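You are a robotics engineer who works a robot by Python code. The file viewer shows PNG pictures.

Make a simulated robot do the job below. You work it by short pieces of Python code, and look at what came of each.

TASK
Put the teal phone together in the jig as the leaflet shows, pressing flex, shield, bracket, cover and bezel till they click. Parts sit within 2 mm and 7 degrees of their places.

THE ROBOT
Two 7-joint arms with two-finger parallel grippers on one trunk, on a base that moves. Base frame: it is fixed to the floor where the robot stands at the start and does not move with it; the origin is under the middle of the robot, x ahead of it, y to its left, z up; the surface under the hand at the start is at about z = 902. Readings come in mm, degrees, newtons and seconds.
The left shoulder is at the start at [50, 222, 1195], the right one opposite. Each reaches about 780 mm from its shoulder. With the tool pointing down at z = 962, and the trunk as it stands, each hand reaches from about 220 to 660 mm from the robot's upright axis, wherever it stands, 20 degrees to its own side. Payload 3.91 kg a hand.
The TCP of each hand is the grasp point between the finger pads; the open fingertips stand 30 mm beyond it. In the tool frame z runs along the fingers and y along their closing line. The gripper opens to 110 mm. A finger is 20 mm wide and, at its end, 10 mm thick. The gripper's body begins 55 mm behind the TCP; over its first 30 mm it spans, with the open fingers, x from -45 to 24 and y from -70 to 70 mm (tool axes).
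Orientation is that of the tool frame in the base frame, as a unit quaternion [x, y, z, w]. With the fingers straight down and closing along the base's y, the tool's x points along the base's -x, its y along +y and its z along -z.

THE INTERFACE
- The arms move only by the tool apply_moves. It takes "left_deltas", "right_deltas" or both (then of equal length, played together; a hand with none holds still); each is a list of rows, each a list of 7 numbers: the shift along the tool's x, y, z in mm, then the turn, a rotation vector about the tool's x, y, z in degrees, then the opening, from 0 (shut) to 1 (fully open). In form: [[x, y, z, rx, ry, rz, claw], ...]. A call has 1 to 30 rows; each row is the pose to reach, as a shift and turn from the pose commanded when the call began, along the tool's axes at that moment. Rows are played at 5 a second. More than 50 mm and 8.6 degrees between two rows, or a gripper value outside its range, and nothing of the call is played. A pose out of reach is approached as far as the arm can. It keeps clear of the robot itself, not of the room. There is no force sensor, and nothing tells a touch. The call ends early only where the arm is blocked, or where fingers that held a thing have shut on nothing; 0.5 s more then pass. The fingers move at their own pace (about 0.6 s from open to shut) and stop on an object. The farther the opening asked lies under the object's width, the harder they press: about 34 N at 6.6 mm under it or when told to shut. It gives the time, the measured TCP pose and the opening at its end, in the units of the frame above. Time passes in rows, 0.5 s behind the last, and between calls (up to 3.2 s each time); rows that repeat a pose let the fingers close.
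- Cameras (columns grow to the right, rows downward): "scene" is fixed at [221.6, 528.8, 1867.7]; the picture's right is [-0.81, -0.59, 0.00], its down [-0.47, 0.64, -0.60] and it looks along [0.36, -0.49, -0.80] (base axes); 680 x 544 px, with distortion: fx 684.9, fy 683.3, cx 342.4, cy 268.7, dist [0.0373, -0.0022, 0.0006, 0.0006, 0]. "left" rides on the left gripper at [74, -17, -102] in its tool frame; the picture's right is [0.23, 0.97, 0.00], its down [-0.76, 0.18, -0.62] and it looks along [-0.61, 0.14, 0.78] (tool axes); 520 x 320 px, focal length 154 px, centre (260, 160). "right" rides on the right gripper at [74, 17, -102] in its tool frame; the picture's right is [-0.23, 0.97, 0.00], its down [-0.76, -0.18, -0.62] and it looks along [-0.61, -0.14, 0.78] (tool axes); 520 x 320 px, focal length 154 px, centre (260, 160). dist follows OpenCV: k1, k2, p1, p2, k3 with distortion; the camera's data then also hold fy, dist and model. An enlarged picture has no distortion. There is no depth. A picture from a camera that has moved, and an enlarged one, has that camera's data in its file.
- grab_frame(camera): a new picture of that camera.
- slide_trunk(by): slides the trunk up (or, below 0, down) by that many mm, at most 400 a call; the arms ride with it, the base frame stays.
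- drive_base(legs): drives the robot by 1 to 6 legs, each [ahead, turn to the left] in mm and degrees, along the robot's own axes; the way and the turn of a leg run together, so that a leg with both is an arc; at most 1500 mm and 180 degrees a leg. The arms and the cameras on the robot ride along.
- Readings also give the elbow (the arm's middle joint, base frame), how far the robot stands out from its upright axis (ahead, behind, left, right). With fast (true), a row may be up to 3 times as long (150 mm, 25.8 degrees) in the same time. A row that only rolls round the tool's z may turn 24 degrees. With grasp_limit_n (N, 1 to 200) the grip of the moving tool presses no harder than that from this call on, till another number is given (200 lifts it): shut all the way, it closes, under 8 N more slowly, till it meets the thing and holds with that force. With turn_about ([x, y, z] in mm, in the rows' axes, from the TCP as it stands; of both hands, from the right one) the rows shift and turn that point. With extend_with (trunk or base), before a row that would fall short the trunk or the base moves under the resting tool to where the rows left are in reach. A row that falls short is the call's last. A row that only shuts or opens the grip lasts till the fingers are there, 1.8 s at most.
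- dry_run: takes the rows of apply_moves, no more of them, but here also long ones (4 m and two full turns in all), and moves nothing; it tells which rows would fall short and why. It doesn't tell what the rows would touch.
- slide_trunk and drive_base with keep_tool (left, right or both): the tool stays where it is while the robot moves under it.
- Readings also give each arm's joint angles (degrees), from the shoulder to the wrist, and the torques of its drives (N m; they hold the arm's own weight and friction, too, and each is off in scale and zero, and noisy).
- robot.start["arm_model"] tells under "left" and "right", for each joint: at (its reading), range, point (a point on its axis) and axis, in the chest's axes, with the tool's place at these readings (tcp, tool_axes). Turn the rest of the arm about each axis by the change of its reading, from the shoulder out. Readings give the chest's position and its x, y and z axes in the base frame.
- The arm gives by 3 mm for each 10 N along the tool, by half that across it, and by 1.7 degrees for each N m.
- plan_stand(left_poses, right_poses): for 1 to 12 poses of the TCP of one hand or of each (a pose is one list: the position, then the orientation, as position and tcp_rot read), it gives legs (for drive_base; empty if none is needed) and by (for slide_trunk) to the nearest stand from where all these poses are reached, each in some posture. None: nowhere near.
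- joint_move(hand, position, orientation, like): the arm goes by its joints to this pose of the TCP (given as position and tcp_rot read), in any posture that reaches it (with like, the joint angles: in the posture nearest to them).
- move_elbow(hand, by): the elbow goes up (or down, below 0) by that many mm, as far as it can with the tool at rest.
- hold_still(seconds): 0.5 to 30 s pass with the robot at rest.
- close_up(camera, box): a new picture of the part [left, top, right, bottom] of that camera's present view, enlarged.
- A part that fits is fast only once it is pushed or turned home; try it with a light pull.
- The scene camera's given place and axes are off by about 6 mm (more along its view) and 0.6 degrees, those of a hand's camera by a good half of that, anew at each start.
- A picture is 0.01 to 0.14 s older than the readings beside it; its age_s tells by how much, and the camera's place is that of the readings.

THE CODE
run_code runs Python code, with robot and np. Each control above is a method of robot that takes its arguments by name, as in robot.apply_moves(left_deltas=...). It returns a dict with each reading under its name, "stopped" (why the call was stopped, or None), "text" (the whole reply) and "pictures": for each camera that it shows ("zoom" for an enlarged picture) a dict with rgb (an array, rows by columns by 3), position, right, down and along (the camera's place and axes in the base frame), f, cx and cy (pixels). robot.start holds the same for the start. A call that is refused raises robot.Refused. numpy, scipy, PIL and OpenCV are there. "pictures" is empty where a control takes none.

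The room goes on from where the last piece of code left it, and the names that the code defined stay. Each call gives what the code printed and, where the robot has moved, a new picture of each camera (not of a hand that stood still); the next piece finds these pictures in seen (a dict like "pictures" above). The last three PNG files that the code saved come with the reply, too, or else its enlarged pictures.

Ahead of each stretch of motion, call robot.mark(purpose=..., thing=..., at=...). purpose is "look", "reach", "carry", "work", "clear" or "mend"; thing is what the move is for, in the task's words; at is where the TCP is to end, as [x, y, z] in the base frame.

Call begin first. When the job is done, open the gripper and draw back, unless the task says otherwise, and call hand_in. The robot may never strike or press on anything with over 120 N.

Request:
begin()

```text
The code runs in /workdir/runs/start0.
clock: 0.0
left_position: [457.5, 87.5, 1194.7]
left_tcp_rot: [-0.001, 1.0, 0.0, -0.001]
left_gripper_width: 110.1
left_joint angles: [115.0, 23.3, -90.2, 81.5, -68.4, 102.6, -119.4]
left_joint torques: [12.98, -0.01, 6.35, -3.06, -0.13, -0.09, -0.13]
left_elbow: [304.5, 321.1, 1316.3]
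right_position: [325.5, -281.9, 1173.1]
right_tcp_rot: [0.001, 1.0, 0.0, 0.001]
right_gripper_width: 110.0
right_joint angles: [-8.6, 126.0, 28.3, 120.1, -51.0, 85.5, -139.4]
right_joint torques: [5.93, 4.25, 4.9, -2.36, -0.07, -0.02, 0.01]
right_elbow: [97.0, -457.8, 1372.4]
trunk travel left (down, up): [-437.0, 45.0]
robot x, y, heading: [-0.5, 0.9, -0.1]
stands out: [505.0, 293.0, 382.0, 532.0]
chest position: [1.0, 0.3, 1194.8]
chest axes: [[1.0, 0.0, 0.0], [0.0, 1.0, 0.0], [0.0, 0.0, 1.0]]
at 0 s; pictures: scene, right, left
```

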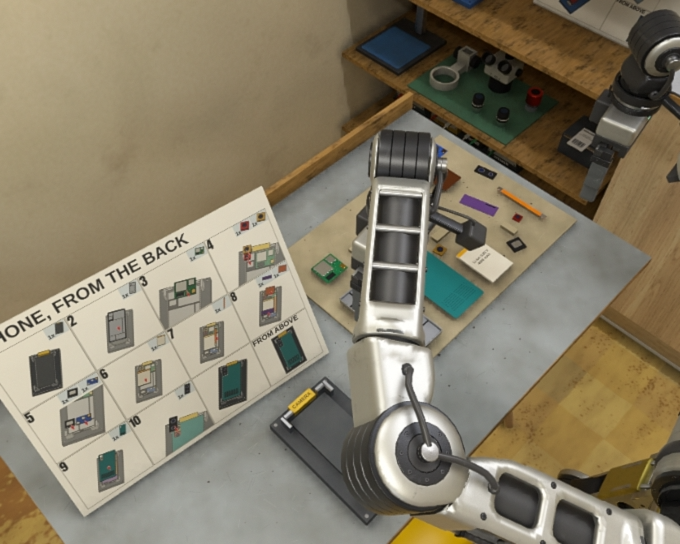

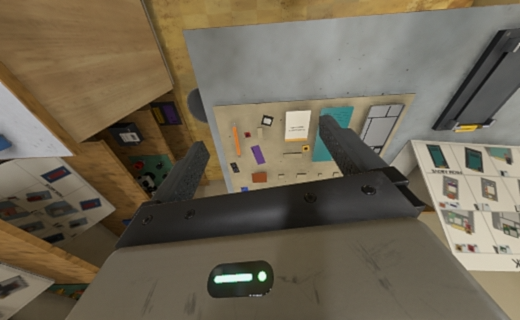

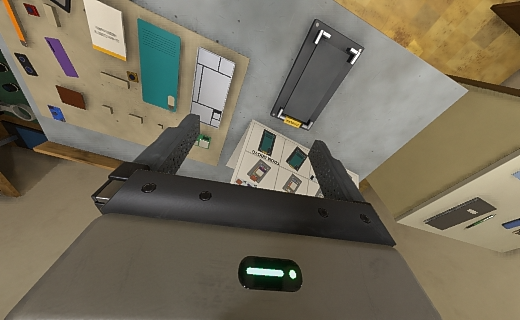

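```python
from PIL import Image
import cv2
print(robot.start.keys())
for k,p in robot.start['pictures'].items():
    print(k,{a:b for a,b in p.items() if a!='rgb'})
print(robot.start['arm_model'])
def cu(cam,box,name):
    r=robot.close_up(camera=cam,box=box)
    p=r['pictures']['zoom']
    Image.fromarray(p['rgb']).save(name+'.png')
    print(name,p['rgb'].shape,{a:b for a,b in p.items() if a!='rgb'})
    return p
L0=cu('scene',[0,180,340,520],'L0')
```

```text
dict_keys(['stopped', 'text', 'clock', 'left_position', 'left_tcp_rot', 'left_gripper_width', 'left_joint angles', 'left_joint torques', 'left_elbow', 'right_position', 'right_tcp_rot', 'right_gripper_width', 'right_joint angles', 'right_joint torques', 'right_elbow', 'trunk travel left (down, up)', 'robot x, y, heading', 'stands out', 'chest position', 'chest axes', 'pictures', 'arm_model'])
scene {'position': array([ 221.6,  528.8, 1867.7]), 'right': array([-0.8083, -0.5888,  0.    ]), 'down': array([-0.4695,  0.6446, -0.6033]), 'along': array([ 0.3552, -0.4877, -0.7975]), 'f': 684.9, 'cx': 342.4, 'cy': 268.7, 'fy': 683.3, 'dist': array([ 0.0373, -0.0022,  0.0006,  0.0006,  0.    ]), 'model': 'radial', 'age_s': 0.075}
right {'position': array([ 251.3, -264.9, 1275.2]), 'right': array([2.282e-01, 9.737e-01, 5.000e-04]), 'down': array([ 0.7613, -0.1787,  0.6234]), 'along': array([ 0.607 , -0.1418, -0.782 ]), 'f': 154.4, 'cx': 260.0, 'cy': 160.0, 'age_s': 0.034}
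left {'position': array([ 383.8,   68.3, 1295.5]), 'right': array([-2.273e-01,  9.738e-01, -1.000e-04]), 'down': array([0.762 , 0.178 , 0.6227]), 'along': array([ 0.6064,  0.1415, -0.7825]), 'f': 154.4, 'cx': 260.0, 'cy': 160.0, 'age_s': 0.028}
{'left': {'at': [114.98, 23.26, -90.23, 81.48, -68.41, 102.6, -119.35], 'range': [[-66.0, 170.0], [-23.0, 147.0], [-147.0, 147.0], [2.0, 144.0], [-164.0, 164.0], [-115.0, 115.0], [-172.0, 172.0]], 'point': [[50.0, 157.8, 0.0], [50.0, 222.2, 0.0], [124.4, 257.5, 34.6], [305.0, 321.4, 118.7], [364.6, 253.6, 146.1], [458.4, 87.1, 188.9], [458.5, 87.1, 133.9]], 'axis': [[0.0, -1.0, 0.0], [-0.4223, 0.0, 0.9065], [-0.8328, -0.3949, -0.388], [0.4209, 0.0037, -0.9071], [-0.4791, 0.85, -0.2188], [0.8711, 0.4911, 0.0005], [-0.0008, 0.0004, 1.0]], 'slides': [False, False, False, False, False, False, False], 'tcp': [458.6, 87.0, -1.1], 'tool_axes': [[-1.0, -0.0011, -0.0008], [-0.0011, 1.0, -0.0004], [0.0008, -0.0004, -1.0]]}, 'right': {'at': [-8.63, 126.0, 28.33, 120.1, -51.04, 85.54, -139.44], 'range': [[-66.0, 170.0], [-23.0, 147.0], [-147.0, 147.0], [2.0, 144.0], [-164.0, 164.0], [-115.0, 115.0], [-172.0, 172.0]], 'point': [[50.0, -157.8, 0.0], [50.0, -222.2, 0.0], [57.9, -294.5, 51.9], [94.8, -457.4, 177.9], [175.5, -409.0, 183.3], [324.1, -282.3, 168.2], [324.1, -282.2, 113.2]], 'axis': [[0.0, -1.0, 0.0], [-0.9887, 0.0, 0.15], [0.0882, -0.809, 0.5812], [-0.3623, 0.5175, 0.7752], [0.7585, 0.647, -0.0774], [-0.649, 0.7608, -0.0001], [0.0004, 0.0002, -1.0]], 'slides': [False, False, False, False, False, False, False], 'tcp': [324.2, -282.2, -21.8], 'tool_axes': [[-1.0, 0.0016, -0.0004], [0.0016, 1.0, 0.0002], [0.0004, 0.0002, -1.0]]}}
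L0 (545, 680, 3) {'position': array([ 221.6,  528.8, 1867.7]), 'right': array([-0.8083, -0.5888,  0.    ]), 'down': array([-0.4695,  0.6446, -0.6033]), 'along': array([ 0.3552, -0.4877, -0.7975]), 'f': 1100.3, 'cx': 552.5, 'cy': 142.7, 'age_s': 0.075}
at 0 s; pictures: L0.png
```

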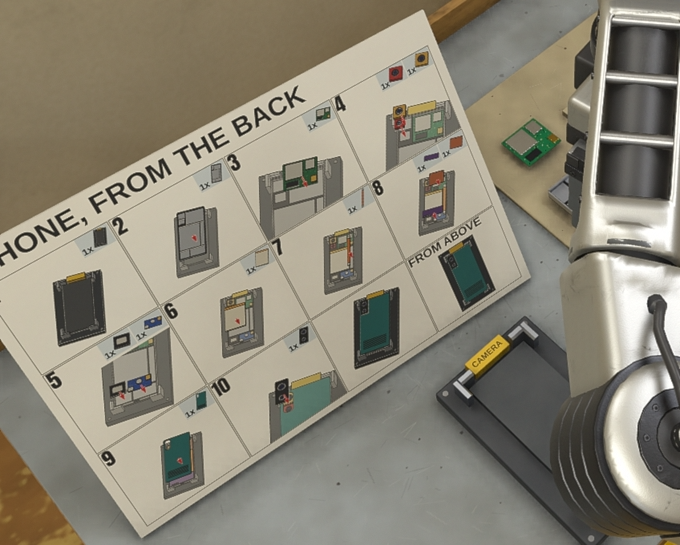

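```python
def cuc(cam,c,w,name):
    W,H=(680,544) if cam=='scene' else (520,320)
    h=w*H/W
    x0=min(max(c[0]-w/2,0),W-w); y0=min(max(c[1]-h/2,0),H-h)
    r=robot.close_up(camera=cam,box=[x0,y0,x0+w,y0+h])
    p=r['pictures']['zoom']
    if name: Image.fromarray(p['rgb']).save(name+'.png')
    return p
P={}
for n,c in [('p1',(45,360)),('p2',(115,320)),('p3',(185,285))]:
    P[n]=cuc('scene',c,112,n)
```

```text
at 0 s; pictures: p1.png, p2.png, p3.png
```

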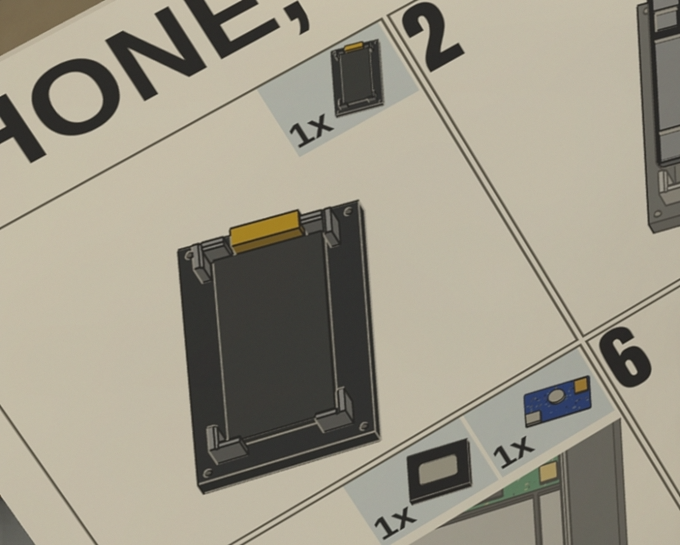

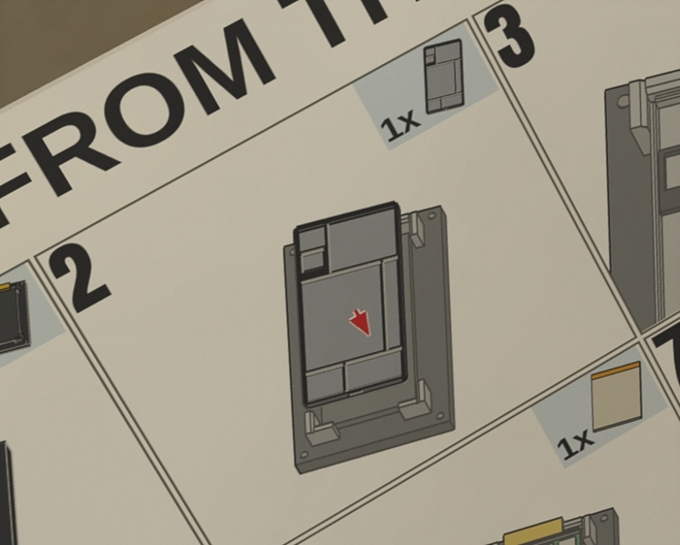

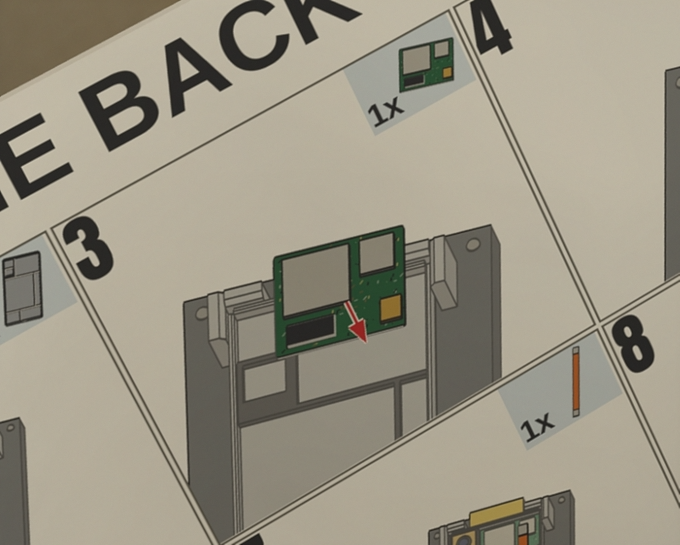

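```python
for n,c in [('p4',(255,248)),('p5',(82,412)),('p6',(148,372))]:
    P[n]=cuc('scene',c,100,n)
```

```text
at 0 s; pictures: p4.png, p5.png, p6.png
```

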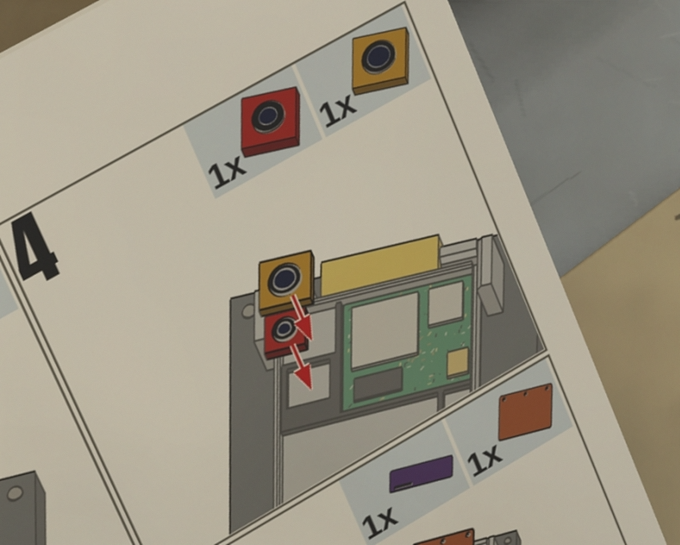

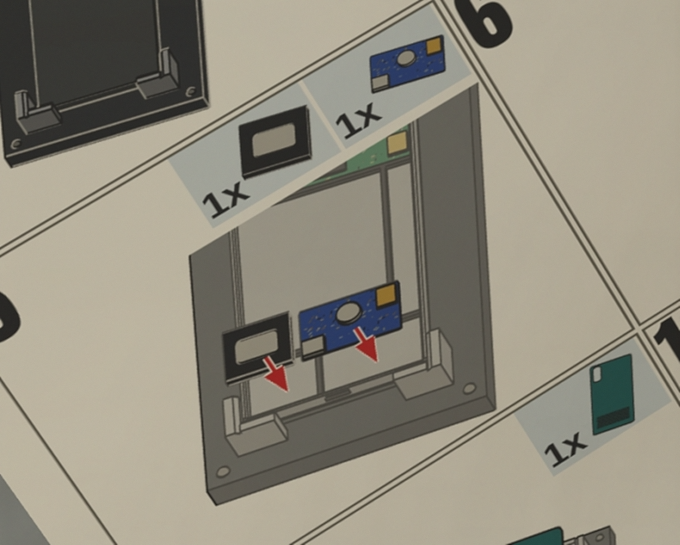

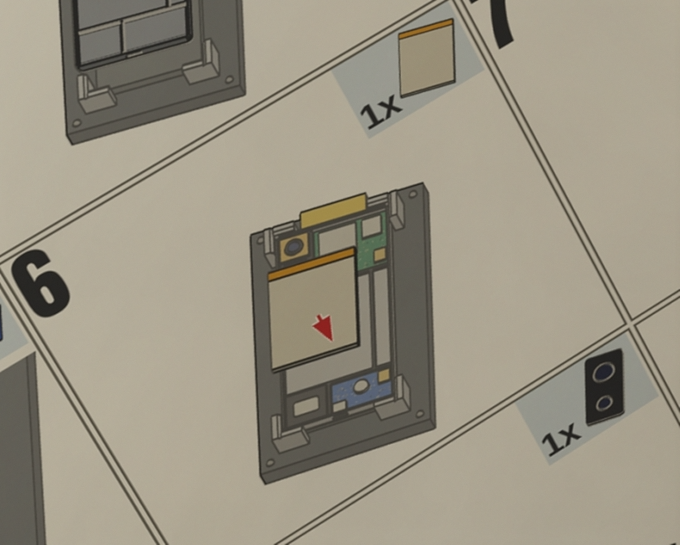

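```python
for n,c in [('p7',(210,332)),('p8',(268,295)),('p9',(110,458))]:
    P[n]=cuc('scene',c,100,n)
```

```text
at 0 s; pictures: p7.png, p8.png, p9.png
```

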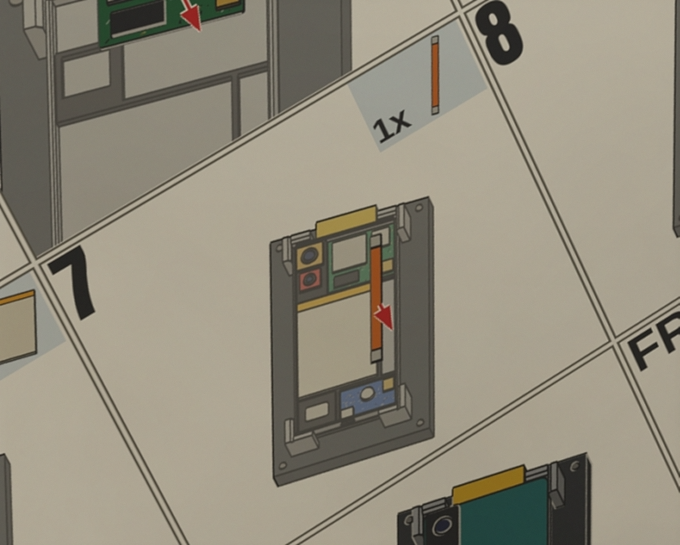

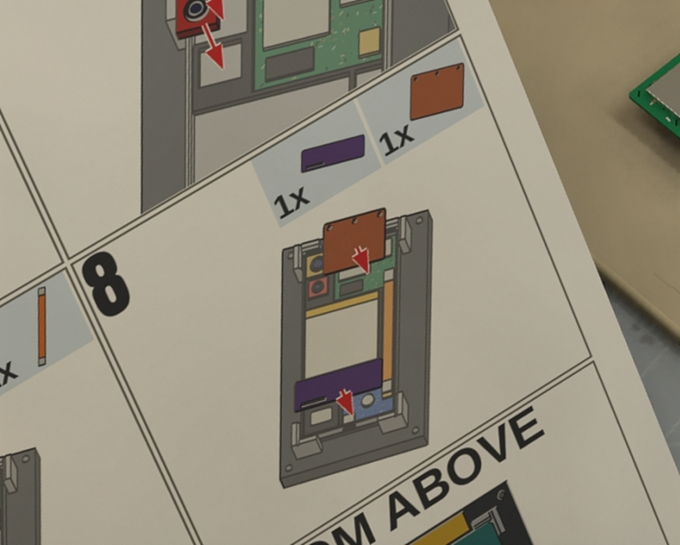

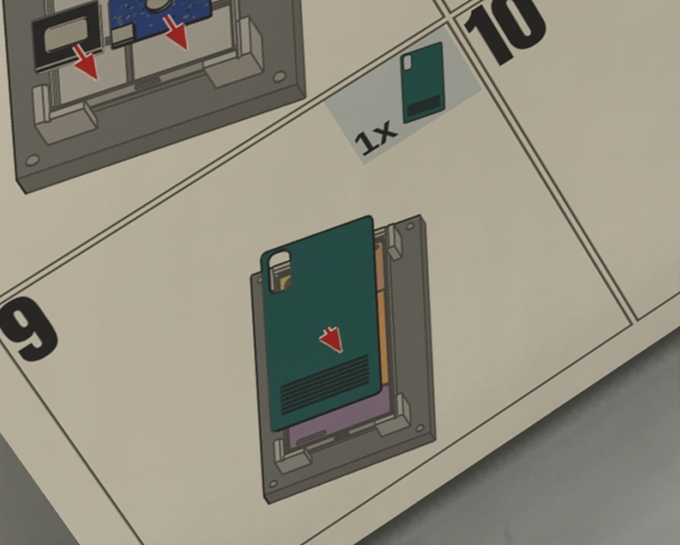

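```python
for n,c in [('p10',(185,420)),('p11',(232,383)),('p12',(285,345))]:
    P[n]=cuc('scene',c,100,n)
```

```text
at 0 s; pictures: p10.png, p11.png, p12.png
```

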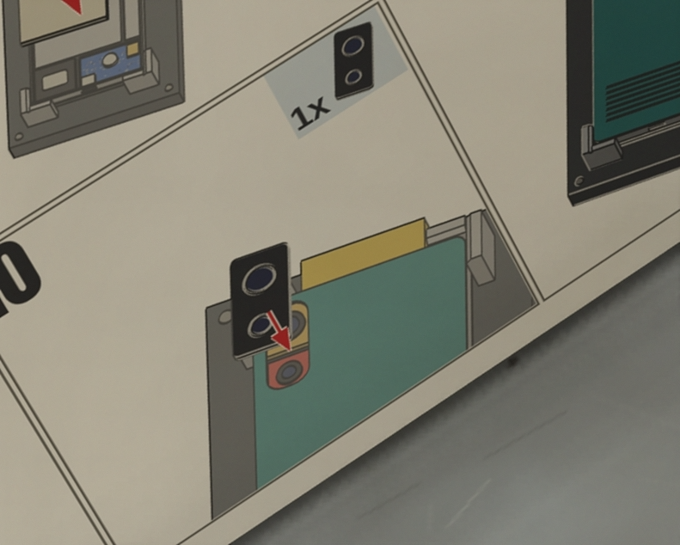

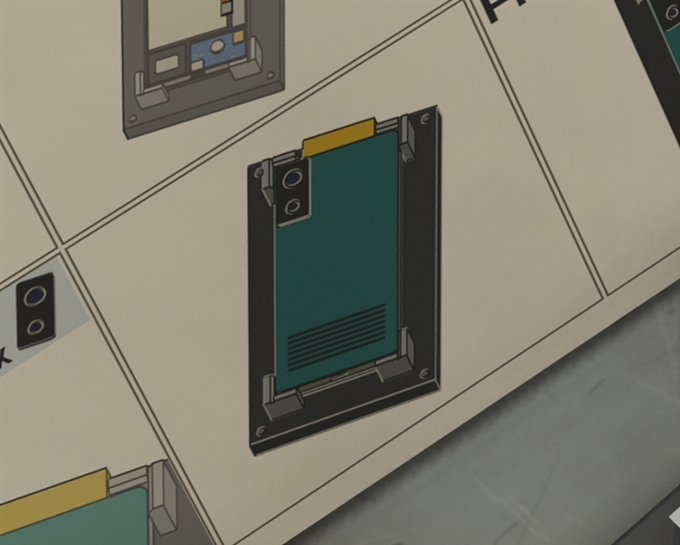

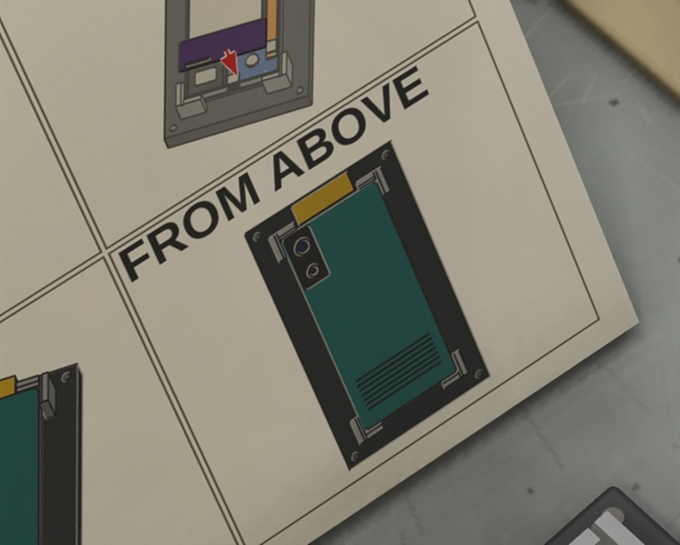

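```python
P['sm']=cuc('scene',(440,235),300,'sm')
P['lm']=cuc('left',(130,80),260,'lm')
P['rm']=cuc('right',(315,145),210,'rm')
```

```text
at 0 s; pictures: sm.png, lm.png, rm.png
```

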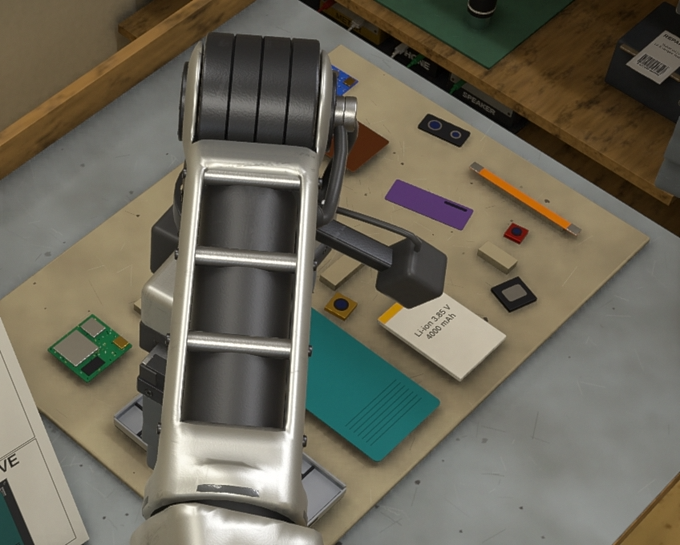

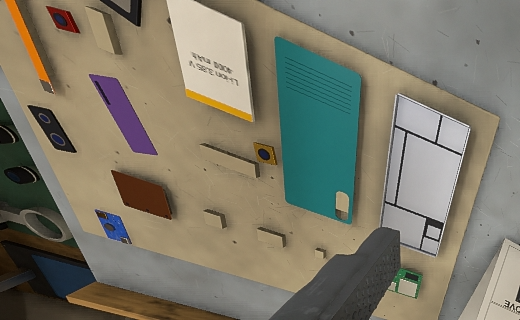

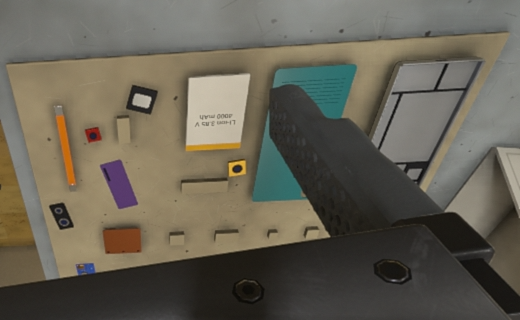

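```python
P['s1']=cuc('scene',(500,205),112,'s1')
P['s2']=cuc('scene',(470,275),112,'s2')
P['s3']=cuc('scene',(340,280),112,'s3')
```

```text
at 0 s; pictures: s1.png, s2.png, s3.png
```

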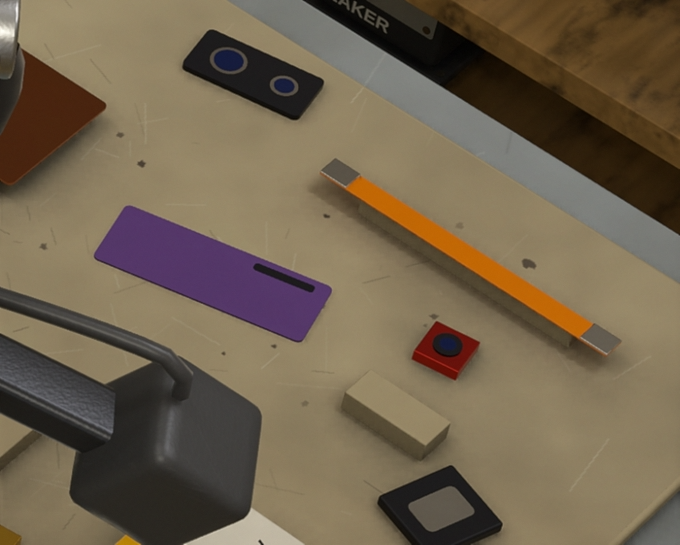

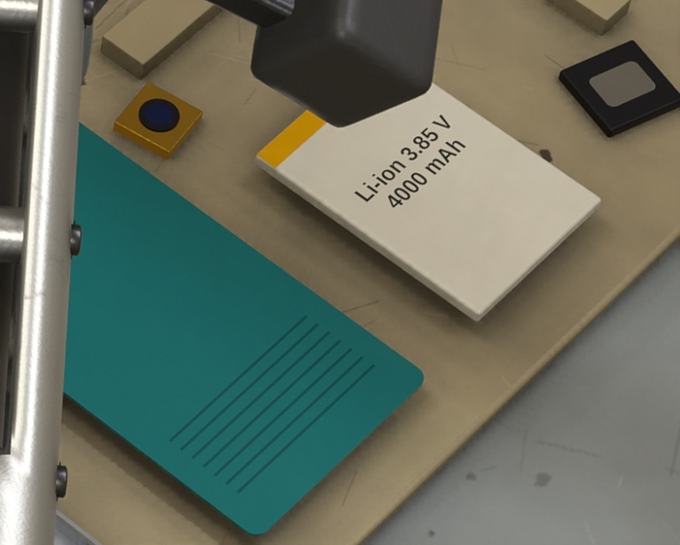

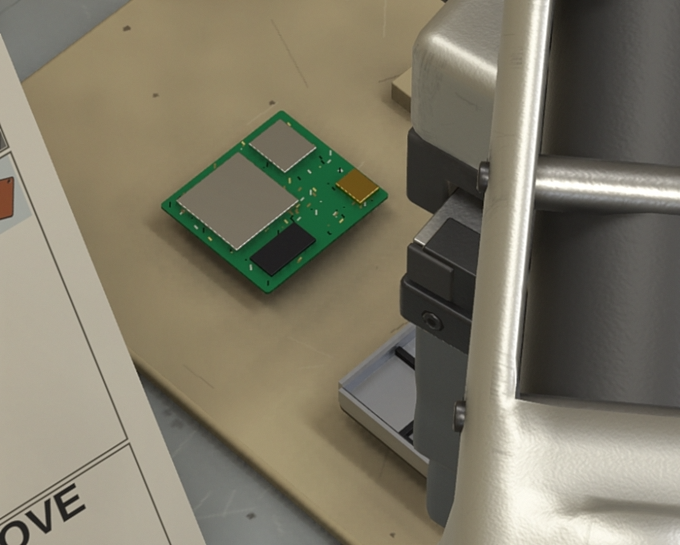

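```python
P['j1']=cuc('scene',(335,450),190,'j1')
P['j2']=cuc('left',(318,75),190,'j2')
P['j3']=cuc('left',(208,95),190,'j3')
```

```text
at 0 s; pictures: j1.png, j2.png, j3.png
```

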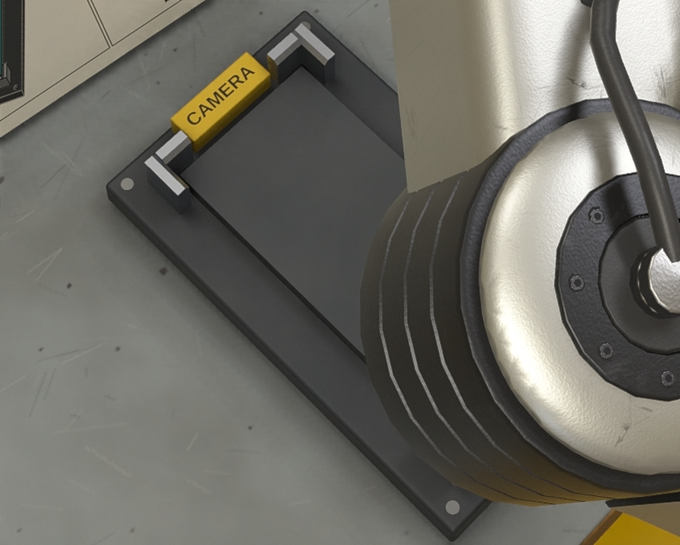

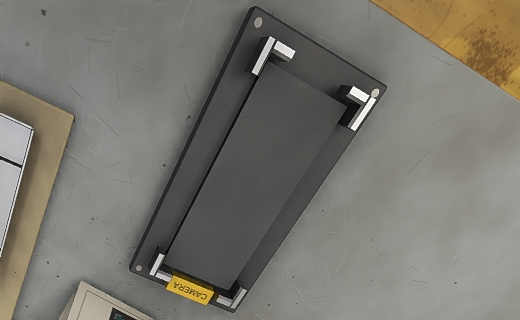

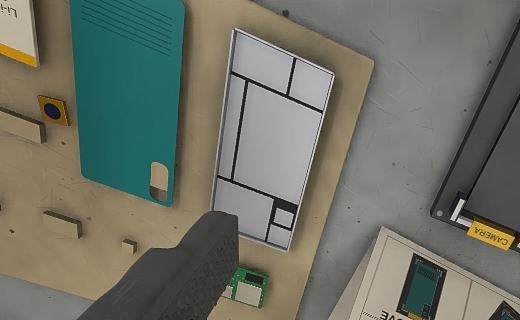

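```python
from scipy.spatial.transform import Rotation as Rot
from scipy.optimize import least_squares
import pickle
def proj(p,X):
    X=np.asarray(X,float); d=X-p['position']
    x=d@p['right']; y=d@p['down']; z=d@p['along']
    a=x/z; b=y/z
    if 'dist' in p:
        k1,k2,p1,p2,k3=p['dist']; r2=a*a+b*b
        s=1+k1*r2+k2*r2**2+k3*r2**3
        a,b=a*s+2*p1*a*b+p2*(r2+2*a*a), b*s+p1*(r2+2*b*b)+2*p2*a*b
    return np.stack([p['f']*a+p['cx'],p.get('fy',p['f'])*b+p['cy']],-1)
def ray(p,uv):
    uv=np.asarray(uv,float)
    a=(uv[...,0]-p['cx'])/p['f']; b=(uv[...,1]-p['cy'])/p.get('fy',p['f'])
    if 'dist' in p:
        K=np.array([[p['f'],0,p['cx']],[0,p['fy'],p['cy']],[0,0,1]])
        o=cv2.undistortPoints(uv.reshape(-1,1,2),K,np.array(p['dist'])).reshape(uv.shape); a=o[...,0]; b=o[...,1]
    d=a[...,None]*p['right']+b[...,None]*p['down']+p['along']
    return d/np.linalg.norm(d,axis=-1,keepdims=True)
def onz(p,uv,z):
    d=ray(p,uv); t=(z-p['position'][2])/d[...,2]
    return p['position']+d*np.asarray(t)[...,None]
def tri(obs):
    A=np.zeros((3,3)); b=np.zeros(3)
    for p,uv in obs:
        d=ray(p,uv); M=np.eye(3)-np.outer(d,d); A+=M; b+=M@p['position']
    X=np.linalg.solve(A,b)
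    res=[np.linalg.norm((np.eye(3)-np.outer(ray(p,uv),ray(p,uv)))@(X-p['position'])) for p,uv in obs]
    return X,np.round(res,2)
def ortho(p,z,x0,x1,y0,y1,s,grid=None):
    # image up = +x, image left = +y
    xs=x1-(np.arange(int((x1-x0)*s))+.5)/s; ys=y1-(np.arange(int((y1-y0)*s))+.5)/s
    X,Y=np.meshgrid(xs,ys,indexing='ij')
    uv=proj(p,np.stack([X,Y,np.full_like(X,z)],-1)).astype(np.float32)
    im=cv2.remap(np.ascontiguousarray(p['rgb']),uv[...,0],uv[...,1],cv2.INTER_CUBIC)
    if grid:
        o=im.copy()
        for x in range(int(np.ceil(x0/grid)*grid),int(x1),grid):
            r=int((x1-x)*s); cv2.line(o,(0,r),(im.shape[1],r),(255,255,0),1); cv2.putText(im,str(x),(0,r-2),0,.4,(255,0,0),1)
        for y in range(int(np.ceil(y0/grid)*grid),int(y1),grid):
            c=int((y1-y)*s); cv2.line(o,(c,0),(c,im.shape[0]),(255,255,0),1); cv2.putText(im,str(y),(c+2,12),0,.4,(255,0,0),1)
        im=cv2.addWeighted(im,.75,o,.25,0)
    return im
def sv(im,n): Image.fromarray(im).save(n+'.png')
S0=robot.start['pictures']
for k in ['scene','left','right']:
    sv(ortho(S0[k],908,250,750,-350,450,1.4,50),'o_'+k)
```

```text
at 0 s; pictures: o_scene.png, o_left.png, o_right.png
```

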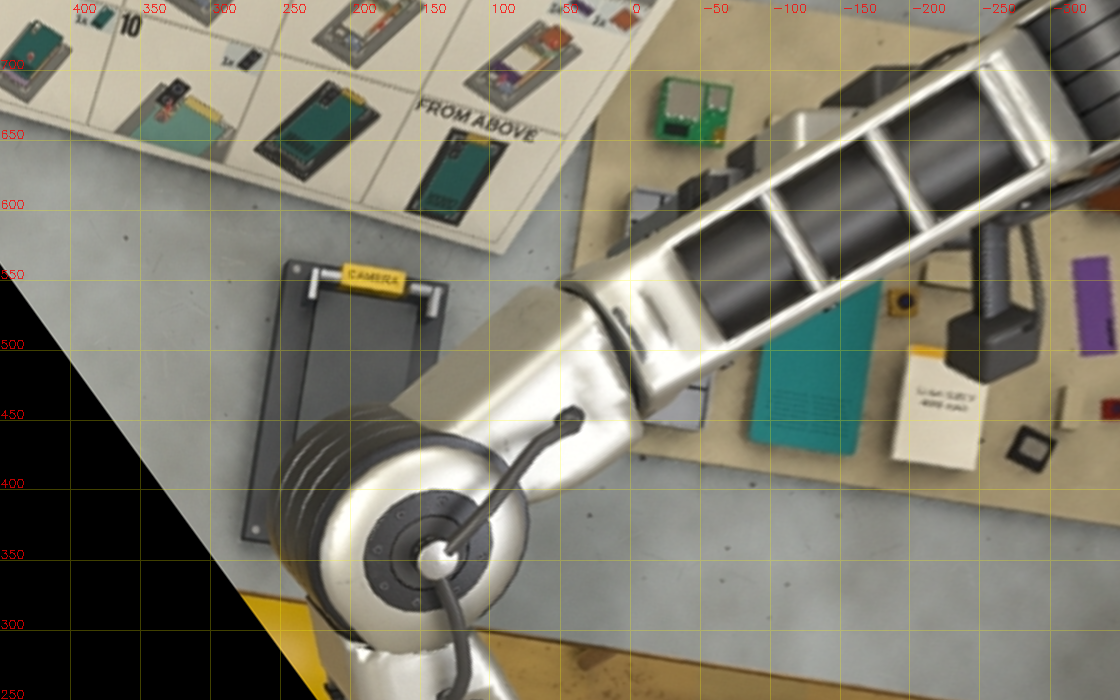

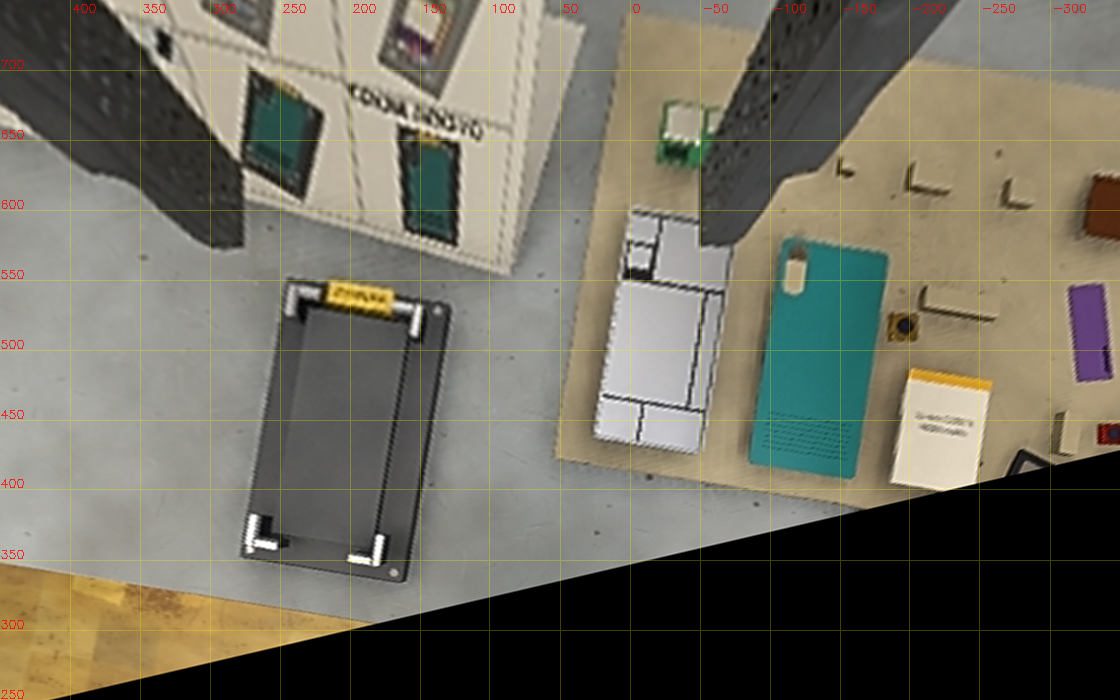

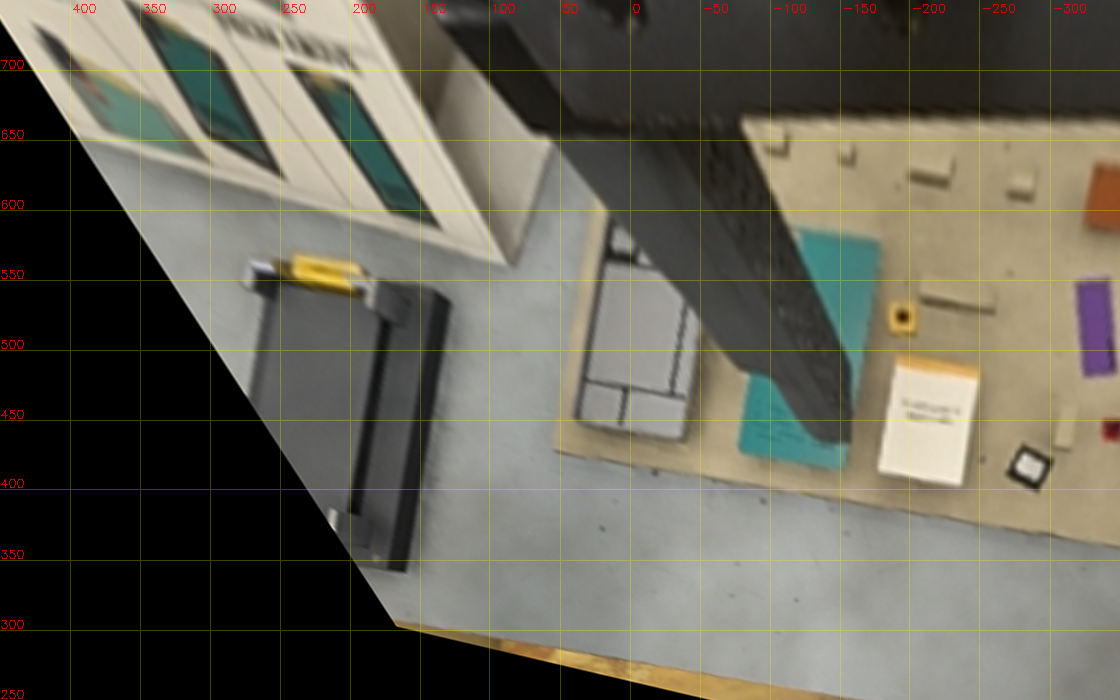

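```python
import time
def mosaic(cam,box,k=6):
    W,H=(680,544) if cam=='scene' else (520,320)
    base=S0[cam]
    x0,y0,x1,y1=box
    tw,th=W/k,H/k
    m=4 if cam=='scene' else 1
    nx=max(1,int(np.ceil((x1-x0-m)/(tw-m)-1e-9))); ny=max(1,int(np.ceil((y1-y0-m)/(th-m)-1e-9)))
    F=base['f']*k; CX=(base['cx']-x0)*k; CY=(base['cy']-y0)*k
    w,h=int((x1-x0)*k),int((y1-y0)*k)
    acc=np.zeros((h,w,3),np.float32); wt=np.zeros((h,w),np.float32)
    for yy in (np.linspace(y0,y1-th,ny) if ny>1 else [min(y0,H-th)]):
        for xx in (np.linspace(x0,x1-tw,nx) if nx>1 else [min(x0,W-tw)]):
            r=robot.close_up(camera=cam,box=[float(xx),float(yy),float(xx+tw),float(yy+th)])
            p=r['pictures']['zoom']
            s=F/p['f']
            # pixel-edge convention: u_edge = i+.5
            M=np.array([[s,0,CX+s*(.5-p['cx'])-.5],[0,s,CY+s*(.5-p['cy'])-.5]])
            hh,ww=p['rgb'].shape[:2]
            mk=np.minimum.outer(np.minimum(np.arange(hh),np.arange(hh)[::-1]),np.minimum(np.arange(ww),np.arange(ww)[::-1])).astype(np.float32)+.01
            a=cv2.warpAffine(p['rgb'].astype(np.float32),M,(w,h),flags=cv2.INTER_CUBIC,borderMode=cv2.BORDER_REPLICATE)
            b=cv2.warpAffine(mk,M,(w,h))
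            acc+=a*b[...,None]; wt+=b
    out={a:np.array(p[a]) for a in ['position','right','down','along']}
    out.update(rgb=np.clip(acc/np.maximum(wt,1e-6)[...,None],0,255).astype(np.uint8),f=F,cx=CX-.5,cy=CY-.5,cam=cam)
    out['read']={a:b for a,b in r.items() if a not in('pictures',)}
    return out
t=time.time()
V={}
V['l0']=mosaic('left',[0,0,400,210])
V['r0']=mosaic('right',[150,10,520,210])
V['s0']=mosaic('scene',[250,120,600,544])
print(time.time()-t)
print(V['l0']['read'])
for k in V: sv(V[k]['rgb'],k)
```

```text
32.65509366989136
{'stopped': None, 'text': '6.00 times; it has an f, cx and cy of its own', '6.00 times; it has an f, cx and cy of its own': ''}
at 0 s; pictures: none, as the robot has not moved
```

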